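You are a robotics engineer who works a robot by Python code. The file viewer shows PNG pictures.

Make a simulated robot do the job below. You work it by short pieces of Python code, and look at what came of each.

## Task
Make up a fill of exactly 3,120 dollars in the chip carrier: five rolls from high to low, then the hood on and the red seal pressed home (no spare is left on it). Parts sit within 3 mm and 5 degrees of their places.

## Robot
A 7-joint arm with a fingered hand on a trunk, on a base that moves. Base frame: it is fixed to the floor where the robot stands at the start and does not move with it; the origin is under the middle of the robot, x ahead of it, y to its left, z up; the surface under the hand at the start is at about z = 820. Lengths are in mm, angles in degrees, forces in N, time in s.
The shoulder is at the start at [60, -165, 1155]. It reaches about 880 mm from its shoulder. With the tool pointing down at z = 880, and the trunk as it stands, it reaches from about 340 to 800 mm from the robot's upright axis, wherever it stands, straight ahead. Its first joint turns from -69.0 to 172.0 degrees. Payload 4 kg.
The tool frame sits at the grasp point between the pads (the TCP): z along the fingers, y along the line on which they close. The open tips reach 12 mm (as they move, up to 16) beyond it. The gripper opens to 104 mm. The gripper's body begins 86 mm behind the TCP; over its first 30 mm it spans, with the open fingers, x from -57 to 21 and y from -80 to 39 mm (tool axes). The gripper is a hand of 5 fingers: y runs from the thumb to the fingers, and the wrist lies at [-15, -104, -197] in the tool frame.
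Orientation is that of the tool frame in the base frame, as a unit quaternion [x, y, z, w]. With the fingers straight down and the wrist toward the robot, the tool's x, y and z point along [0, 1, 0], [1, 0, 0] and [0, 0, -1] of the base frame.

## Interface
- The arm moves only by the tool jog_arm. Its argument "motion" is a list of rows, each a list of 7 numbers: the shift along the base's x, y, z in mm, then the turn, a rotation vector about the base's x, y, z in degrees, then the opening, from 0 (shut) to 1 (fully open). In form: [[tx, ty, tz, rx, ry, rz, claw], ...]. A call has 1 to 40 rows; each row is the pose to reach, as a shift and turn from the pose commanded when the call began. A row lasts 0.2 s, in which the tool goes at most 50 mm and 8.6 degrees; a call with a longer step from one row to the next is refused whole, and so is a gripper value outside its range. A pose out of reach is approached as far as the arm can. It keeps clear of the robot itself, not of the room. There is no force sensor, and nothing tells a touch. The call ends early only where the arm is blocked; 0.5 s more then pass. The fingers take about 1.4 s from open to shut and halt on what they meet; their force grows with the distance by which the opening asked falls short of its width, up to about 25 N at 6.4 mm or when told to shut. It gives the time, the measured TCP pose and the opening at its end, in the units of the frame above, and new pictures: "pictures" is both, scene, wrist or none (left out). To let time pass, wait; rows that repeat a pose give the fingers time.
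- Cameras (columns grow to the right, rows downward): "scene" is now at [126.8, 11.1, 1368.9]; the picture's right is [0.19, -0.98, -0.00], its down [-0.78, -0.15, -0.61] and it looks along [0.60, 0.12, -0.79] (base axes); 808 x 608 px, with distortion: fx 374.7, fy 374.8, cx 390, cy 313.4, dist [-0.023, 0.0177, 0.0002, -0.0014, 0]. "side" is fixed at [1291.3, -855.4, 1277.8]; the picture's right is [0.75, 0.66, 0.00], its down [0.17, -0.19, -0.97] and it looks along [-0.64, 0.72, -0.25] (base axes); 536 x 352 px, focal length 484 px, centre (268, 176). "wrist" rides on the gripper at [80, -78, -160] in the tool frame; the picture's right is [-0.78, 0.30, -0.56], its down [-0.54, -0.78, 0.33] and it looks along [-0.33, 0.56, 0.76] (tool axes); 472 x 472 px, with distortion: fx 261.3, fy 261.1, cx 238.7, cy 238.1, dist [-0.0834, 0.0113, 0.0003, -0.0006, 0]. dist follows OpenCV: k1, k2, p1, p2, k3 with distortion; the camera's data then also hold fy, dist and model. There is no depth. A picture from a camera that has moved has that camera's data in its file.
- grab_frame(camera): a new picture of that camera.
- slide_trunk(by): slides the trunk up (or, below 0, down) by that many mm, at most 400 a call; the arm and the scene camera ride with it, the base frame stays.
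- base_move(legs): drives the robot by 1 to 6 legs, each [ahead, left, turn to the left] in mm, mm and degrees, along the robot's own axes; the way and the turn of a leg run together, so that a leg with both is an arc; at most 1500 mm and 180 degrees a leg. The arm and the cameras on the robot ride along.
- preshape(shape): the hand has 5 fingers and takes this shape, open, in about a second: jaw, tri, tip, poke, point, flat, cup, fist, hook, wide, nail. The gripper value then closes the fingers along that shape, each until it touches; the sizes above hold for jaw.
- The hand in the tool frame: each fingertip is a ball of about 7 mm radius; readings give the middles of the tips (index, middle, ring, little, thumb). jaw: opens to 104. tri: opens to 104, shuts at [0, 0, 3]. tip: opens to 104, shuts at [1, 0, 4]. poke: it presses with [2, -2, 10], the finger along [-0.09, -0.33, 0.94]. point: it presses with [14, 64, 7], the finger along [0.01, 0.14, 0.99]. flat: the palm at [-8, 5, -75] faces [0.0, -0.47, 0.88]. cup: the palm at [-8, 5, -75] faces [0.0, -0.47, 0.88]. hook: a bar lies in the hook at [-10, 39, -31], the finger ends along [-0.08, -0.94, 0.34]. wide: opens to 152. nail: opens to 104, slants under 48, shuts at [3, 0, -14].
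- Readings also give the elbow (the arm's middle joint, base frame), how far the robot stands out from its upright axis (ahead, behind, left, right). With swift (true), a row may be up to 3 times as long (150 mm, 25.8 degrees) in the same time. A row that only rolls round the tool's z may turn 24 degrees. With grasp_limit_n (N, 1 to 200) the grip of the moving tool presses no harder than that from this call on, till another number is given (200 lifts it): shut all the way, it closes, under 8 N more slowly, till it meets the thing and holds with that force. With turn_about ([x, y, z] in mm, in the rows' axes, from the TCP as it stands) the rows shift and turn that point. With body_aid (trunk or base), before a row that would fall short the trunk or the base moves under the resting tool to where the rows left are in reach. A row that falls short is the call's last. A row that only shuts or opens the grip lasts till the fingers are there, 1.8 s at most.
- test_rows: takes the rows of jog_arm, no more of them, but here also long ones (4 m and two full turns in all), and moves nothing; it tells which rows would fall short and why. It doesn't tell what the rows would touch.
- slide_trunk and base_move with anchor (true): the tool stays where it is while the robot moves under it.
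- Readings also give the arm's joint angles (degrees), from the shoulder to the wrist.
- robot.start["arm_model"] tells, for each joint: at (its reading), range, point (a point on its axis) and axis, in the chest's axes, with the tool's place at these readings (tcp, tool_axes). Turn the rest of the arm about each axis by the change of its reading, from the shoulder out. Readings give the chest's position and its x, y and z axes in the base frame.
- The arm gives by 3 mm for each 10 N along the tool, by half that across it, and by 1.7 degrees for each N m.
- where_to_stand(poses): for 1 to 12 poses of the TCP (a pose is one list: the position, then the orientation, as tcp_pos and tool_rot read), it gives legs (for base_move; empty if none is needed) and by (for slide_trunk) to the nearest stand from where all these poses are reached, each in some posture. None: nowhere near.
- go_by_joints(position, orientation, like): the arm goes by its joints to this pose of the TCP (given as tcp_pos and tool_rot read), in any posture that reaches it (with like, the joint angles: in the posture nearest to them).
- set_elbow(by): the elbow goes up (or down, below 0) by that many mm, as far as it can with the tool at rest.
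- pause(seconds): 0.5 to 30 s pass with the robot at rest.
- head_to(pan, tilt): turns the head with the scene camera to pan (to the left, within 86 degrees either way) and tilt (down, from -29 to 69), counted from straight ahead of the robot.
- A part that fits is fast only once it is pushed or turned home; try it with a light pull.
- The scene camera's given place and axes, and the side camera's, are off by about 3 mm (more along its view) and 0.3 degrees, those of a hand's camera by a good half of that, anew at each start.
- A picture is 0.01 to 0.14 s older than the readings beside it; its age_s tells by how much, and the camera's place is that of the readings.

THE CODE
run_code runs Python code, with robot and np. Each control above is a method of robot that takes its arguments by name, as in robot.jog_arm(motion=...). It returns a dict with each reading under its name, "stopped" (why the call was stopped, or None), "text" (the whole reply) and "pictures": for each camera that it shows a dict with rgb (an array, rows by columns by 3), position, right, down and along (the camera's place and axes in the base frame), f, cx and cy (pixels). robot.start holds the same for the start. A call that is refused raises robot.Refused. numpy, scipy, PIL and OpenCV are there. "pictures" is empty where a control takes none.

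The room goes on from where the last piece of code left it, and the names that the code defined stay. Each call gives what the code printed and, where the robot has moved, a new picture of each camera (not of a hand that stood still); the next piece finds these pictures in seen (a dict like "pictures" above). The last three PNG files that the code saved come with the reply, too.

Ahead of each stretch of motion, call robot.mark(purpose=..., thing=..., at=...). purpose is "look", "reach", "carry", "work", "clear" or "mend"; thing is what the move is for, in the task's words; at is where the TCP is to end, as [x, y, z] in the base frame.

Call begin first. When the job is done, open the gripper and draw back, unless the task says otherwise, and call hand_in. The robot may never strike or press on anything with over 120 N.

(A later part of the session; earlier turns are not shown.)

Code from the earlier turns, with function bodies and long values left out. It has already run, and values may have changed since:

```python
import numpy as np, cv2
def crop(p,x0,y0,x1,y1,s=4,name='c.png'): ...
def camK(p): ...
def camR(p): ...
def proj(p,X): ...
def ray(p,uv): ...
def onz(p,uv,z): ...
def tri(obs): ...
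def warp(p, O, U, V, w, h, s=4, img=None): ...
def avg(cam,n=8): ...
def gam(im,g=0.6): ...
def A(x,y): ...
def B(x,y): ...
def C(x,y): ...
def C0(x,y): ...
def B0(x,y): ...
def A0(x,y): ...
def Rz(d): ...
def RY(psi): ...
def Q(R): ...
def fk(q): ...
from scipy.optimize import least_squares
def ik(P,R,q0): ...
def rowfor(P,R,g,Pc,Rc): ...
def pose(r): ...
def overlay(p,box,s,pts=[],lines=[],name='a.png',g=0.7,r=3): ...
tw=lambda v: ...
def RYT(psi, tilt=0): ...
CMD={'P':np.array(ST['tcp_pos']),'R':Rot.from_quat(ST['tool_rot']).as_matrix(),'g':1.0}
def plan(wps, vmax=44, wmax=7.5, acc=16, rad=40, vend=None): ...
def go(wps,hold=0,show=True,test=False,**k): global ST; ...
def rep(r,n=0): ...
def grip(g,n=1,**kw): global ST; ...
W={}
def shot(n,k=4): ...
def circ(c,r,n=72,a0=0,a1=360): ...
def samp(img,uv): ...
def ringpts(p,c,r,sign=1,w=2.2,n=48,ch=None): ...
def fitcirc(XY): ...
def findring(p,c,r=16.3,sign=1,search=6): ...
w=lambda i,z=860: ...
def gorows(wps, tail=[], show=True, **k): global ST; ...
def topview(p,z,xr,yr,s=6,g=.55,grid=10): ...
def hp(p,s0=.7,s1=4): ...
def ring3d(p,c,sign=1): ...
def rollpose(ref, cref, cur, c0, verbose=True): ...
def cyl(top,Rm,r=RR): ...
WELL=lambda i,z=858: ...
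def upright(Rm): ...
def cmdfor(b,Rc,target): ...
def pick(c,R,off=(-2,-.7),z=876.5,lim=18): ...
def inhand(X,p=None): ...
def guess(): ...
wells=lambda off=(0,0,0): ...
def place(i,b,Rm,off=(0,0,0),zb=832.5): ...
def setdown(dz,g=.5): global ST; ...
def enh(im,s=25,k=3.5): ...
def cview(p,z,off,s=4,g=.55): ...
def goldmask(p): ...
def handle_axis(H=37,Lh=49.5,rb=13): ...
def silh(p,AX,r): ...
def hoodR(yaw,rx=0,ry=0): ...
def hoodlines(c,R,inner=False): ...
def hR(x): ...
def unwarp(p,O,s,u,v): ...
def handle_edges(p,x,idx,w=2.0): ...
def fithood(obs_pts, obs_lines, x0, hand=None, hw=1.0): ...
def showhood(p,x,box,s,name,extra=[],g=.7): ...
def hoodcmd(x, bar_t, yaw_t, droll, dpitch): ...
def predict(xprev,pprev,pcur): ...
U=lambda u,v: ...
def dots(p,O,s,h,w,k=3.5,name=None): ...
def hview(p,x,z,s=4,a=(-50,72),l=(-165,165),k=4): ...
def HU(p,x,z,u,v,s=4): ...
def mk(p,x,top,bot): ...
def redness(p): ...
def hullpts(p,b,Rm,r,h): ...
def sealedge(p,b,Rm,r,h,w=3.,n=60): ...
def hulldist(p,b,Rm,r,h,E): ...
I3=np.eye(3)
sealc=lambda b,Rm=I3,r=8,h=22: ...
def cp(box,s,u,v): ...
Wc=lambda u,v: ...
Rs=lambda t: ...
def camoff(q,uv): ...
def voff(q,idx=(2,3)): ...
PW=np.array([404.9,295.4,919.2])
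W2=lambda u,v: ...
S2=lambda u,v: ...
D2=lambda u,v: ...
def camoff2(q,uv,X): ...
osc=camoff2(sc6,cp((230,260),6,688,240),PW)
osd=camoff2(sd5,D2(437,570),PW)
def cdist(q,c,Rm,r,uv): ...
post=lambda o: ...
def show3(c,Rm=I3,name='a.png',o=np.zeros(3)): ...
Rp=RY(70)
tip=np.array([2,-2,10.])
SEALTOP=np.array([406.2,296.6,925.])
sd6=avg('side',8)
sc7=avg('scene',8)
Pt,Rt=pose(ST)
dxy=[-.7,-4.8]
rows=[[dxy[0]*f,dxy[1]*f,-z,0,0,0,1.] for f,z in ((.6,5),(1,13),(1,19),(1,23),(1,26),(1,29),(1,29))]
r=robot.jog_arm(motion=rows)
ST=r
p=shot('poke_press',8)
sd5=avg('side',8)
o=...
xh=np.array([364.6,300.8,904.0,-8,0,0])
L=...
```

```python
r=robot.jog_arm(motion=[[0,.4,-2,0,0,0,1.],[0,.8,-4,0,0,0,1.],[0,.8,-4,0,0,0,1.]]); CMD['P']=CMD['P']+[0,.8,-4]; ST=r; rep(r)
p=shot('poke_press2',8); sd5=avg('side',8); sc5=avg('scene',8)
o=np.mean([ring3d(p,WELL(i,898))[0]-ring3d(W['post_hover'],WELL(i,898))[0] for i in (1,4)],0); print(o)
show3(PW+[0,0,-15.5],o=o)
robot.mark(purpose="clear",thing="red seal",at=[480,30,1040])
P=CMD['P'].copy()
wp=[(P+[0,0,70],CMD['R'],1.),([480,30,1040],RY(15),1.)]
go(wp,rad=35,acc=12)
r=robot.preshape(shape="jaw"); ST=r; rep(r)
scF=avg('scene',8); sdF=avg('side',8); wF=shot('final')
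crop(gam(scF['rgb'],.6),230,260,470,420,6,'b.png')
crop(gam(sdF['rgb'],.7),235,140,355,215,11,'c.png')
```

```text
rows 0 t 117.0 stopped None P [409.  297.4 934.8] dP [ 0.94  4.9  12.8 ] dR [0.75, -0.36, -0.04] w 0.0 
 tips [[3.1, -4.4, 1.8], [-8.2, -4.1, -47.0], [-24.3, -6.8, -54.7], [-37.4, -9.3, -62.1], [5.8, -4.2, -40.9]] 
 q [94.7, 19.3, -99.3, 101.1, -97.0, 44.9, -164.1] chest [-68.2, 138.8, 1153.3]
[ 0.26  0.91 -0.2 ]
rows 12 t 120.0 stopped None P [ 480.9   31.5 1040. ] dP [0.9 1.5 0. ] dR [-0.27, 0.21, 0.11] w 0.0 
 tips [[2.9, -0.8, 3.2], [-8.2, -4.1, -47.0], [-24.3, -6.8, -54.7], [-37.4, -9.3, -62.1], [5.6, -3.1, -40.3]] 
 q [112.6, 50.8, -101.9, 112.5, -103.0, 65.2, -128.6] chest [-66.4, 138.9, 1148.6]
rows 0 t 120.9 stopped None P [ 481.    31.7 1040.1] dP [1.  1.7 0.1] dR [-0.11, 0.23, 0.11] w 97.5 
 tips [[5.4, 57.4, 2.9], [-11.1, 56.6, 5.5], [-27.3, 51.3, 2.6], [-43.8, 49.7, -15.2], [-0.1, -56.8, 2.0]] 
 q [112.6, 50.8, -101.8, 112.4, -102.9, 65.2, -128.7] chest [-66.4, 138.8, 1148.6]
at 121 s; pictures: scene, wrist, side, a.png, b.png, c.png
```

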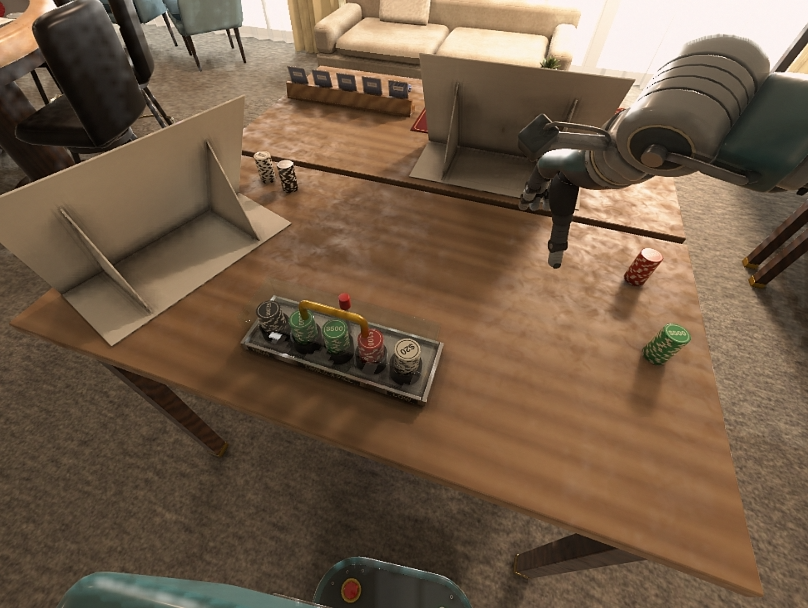

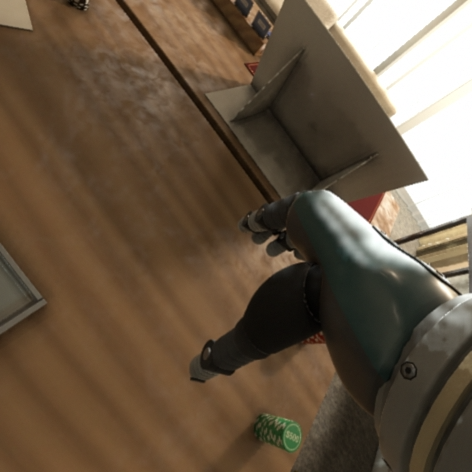

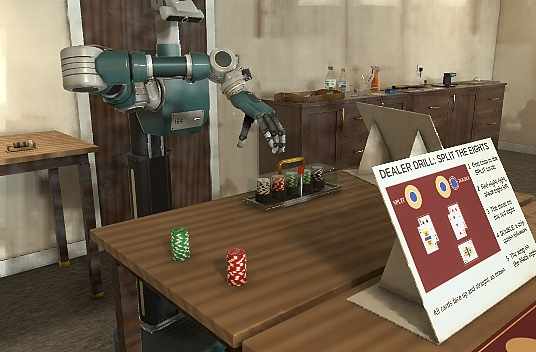

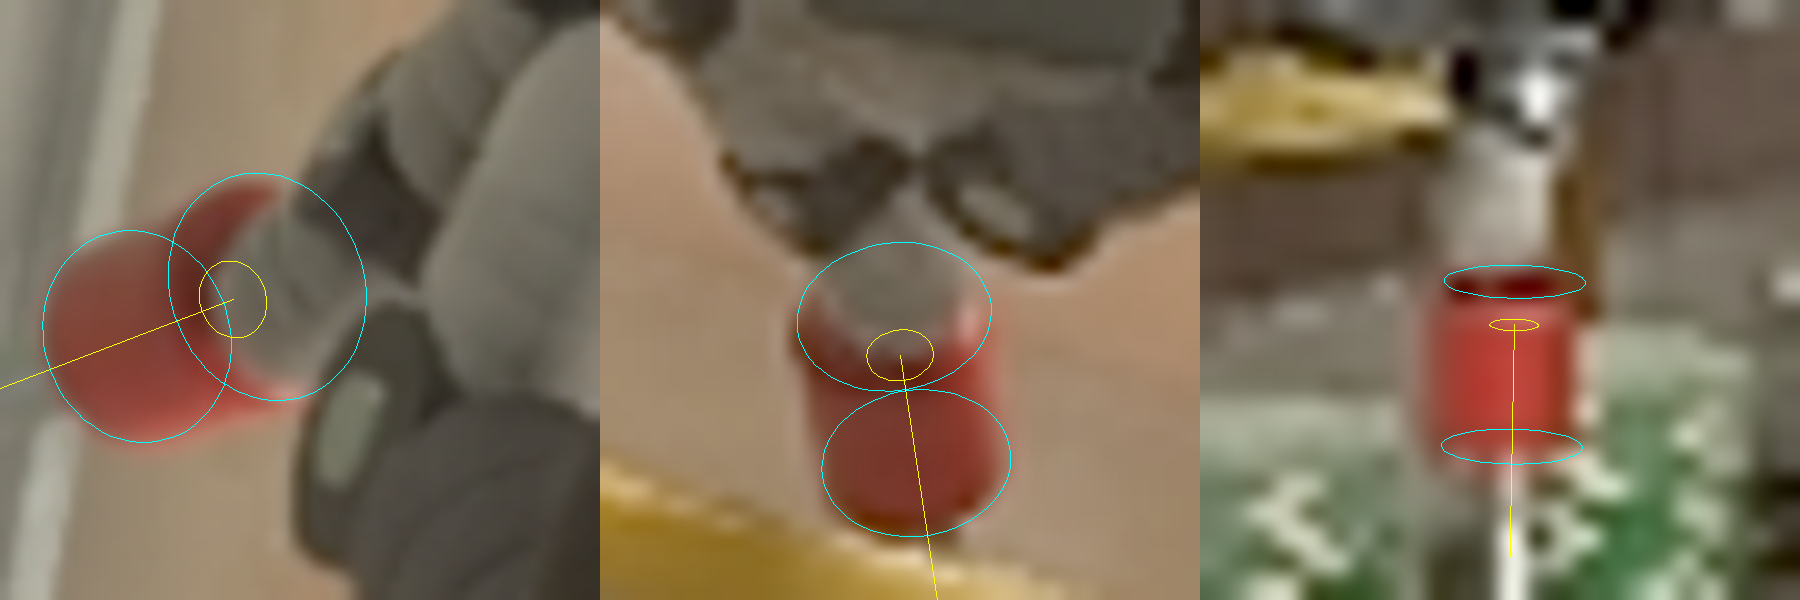

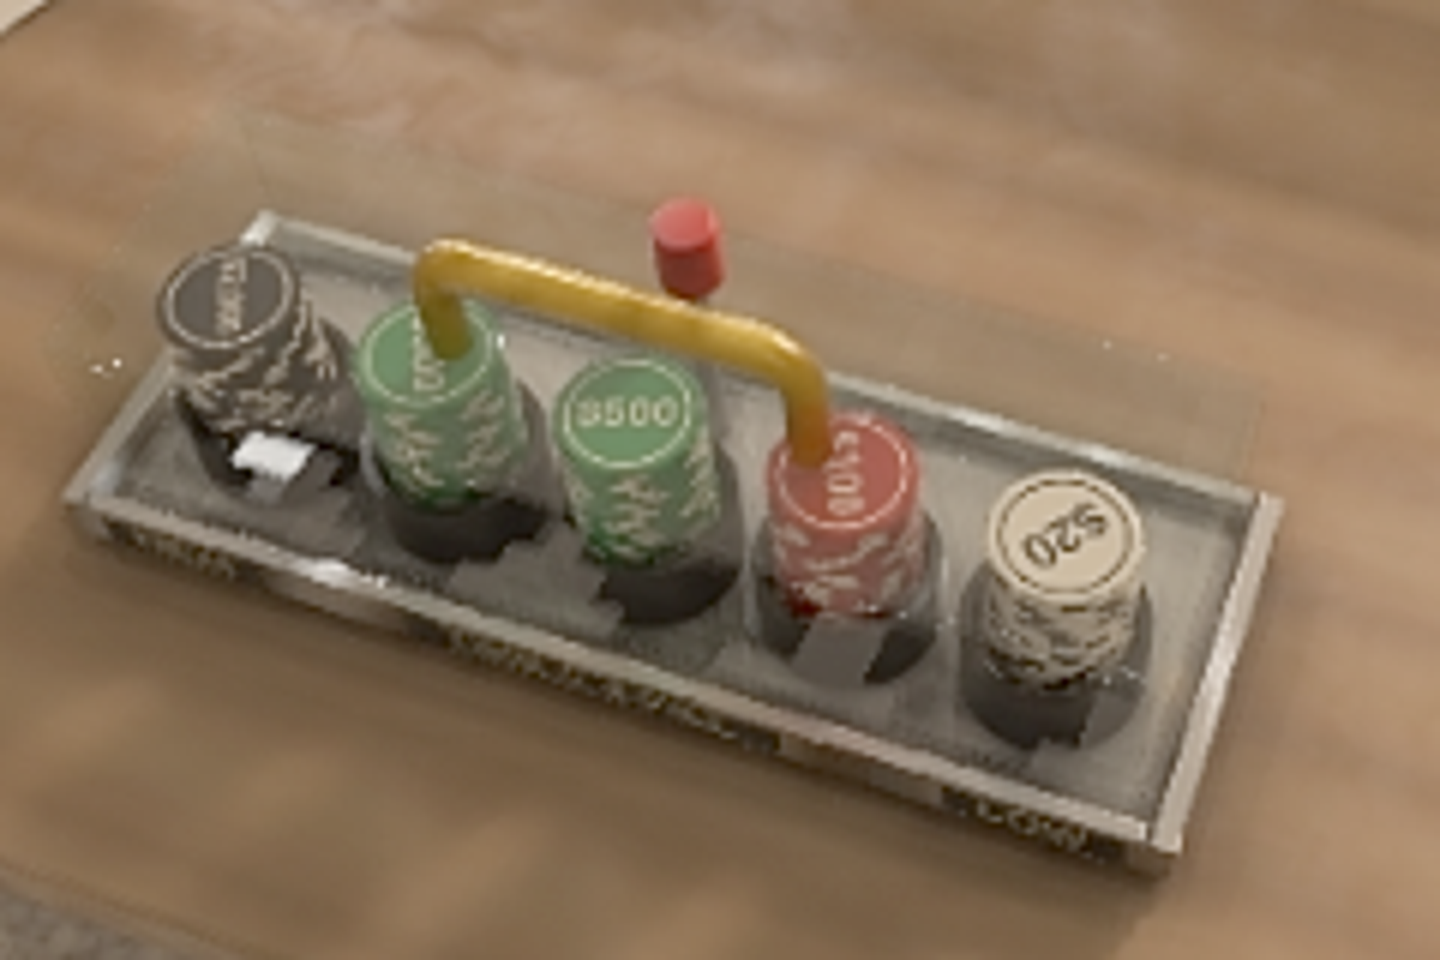

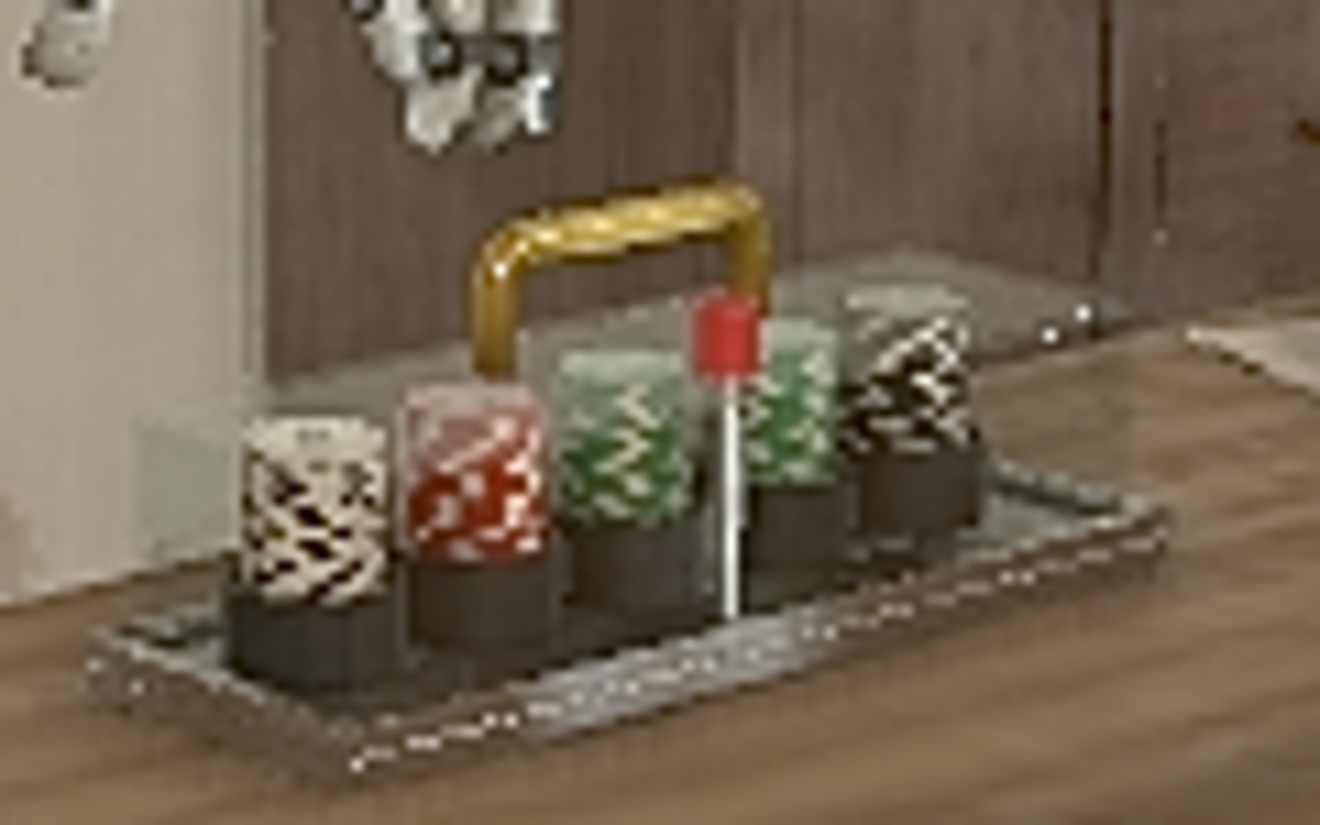

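Request:
hand_in()

```text
Handed in.
```

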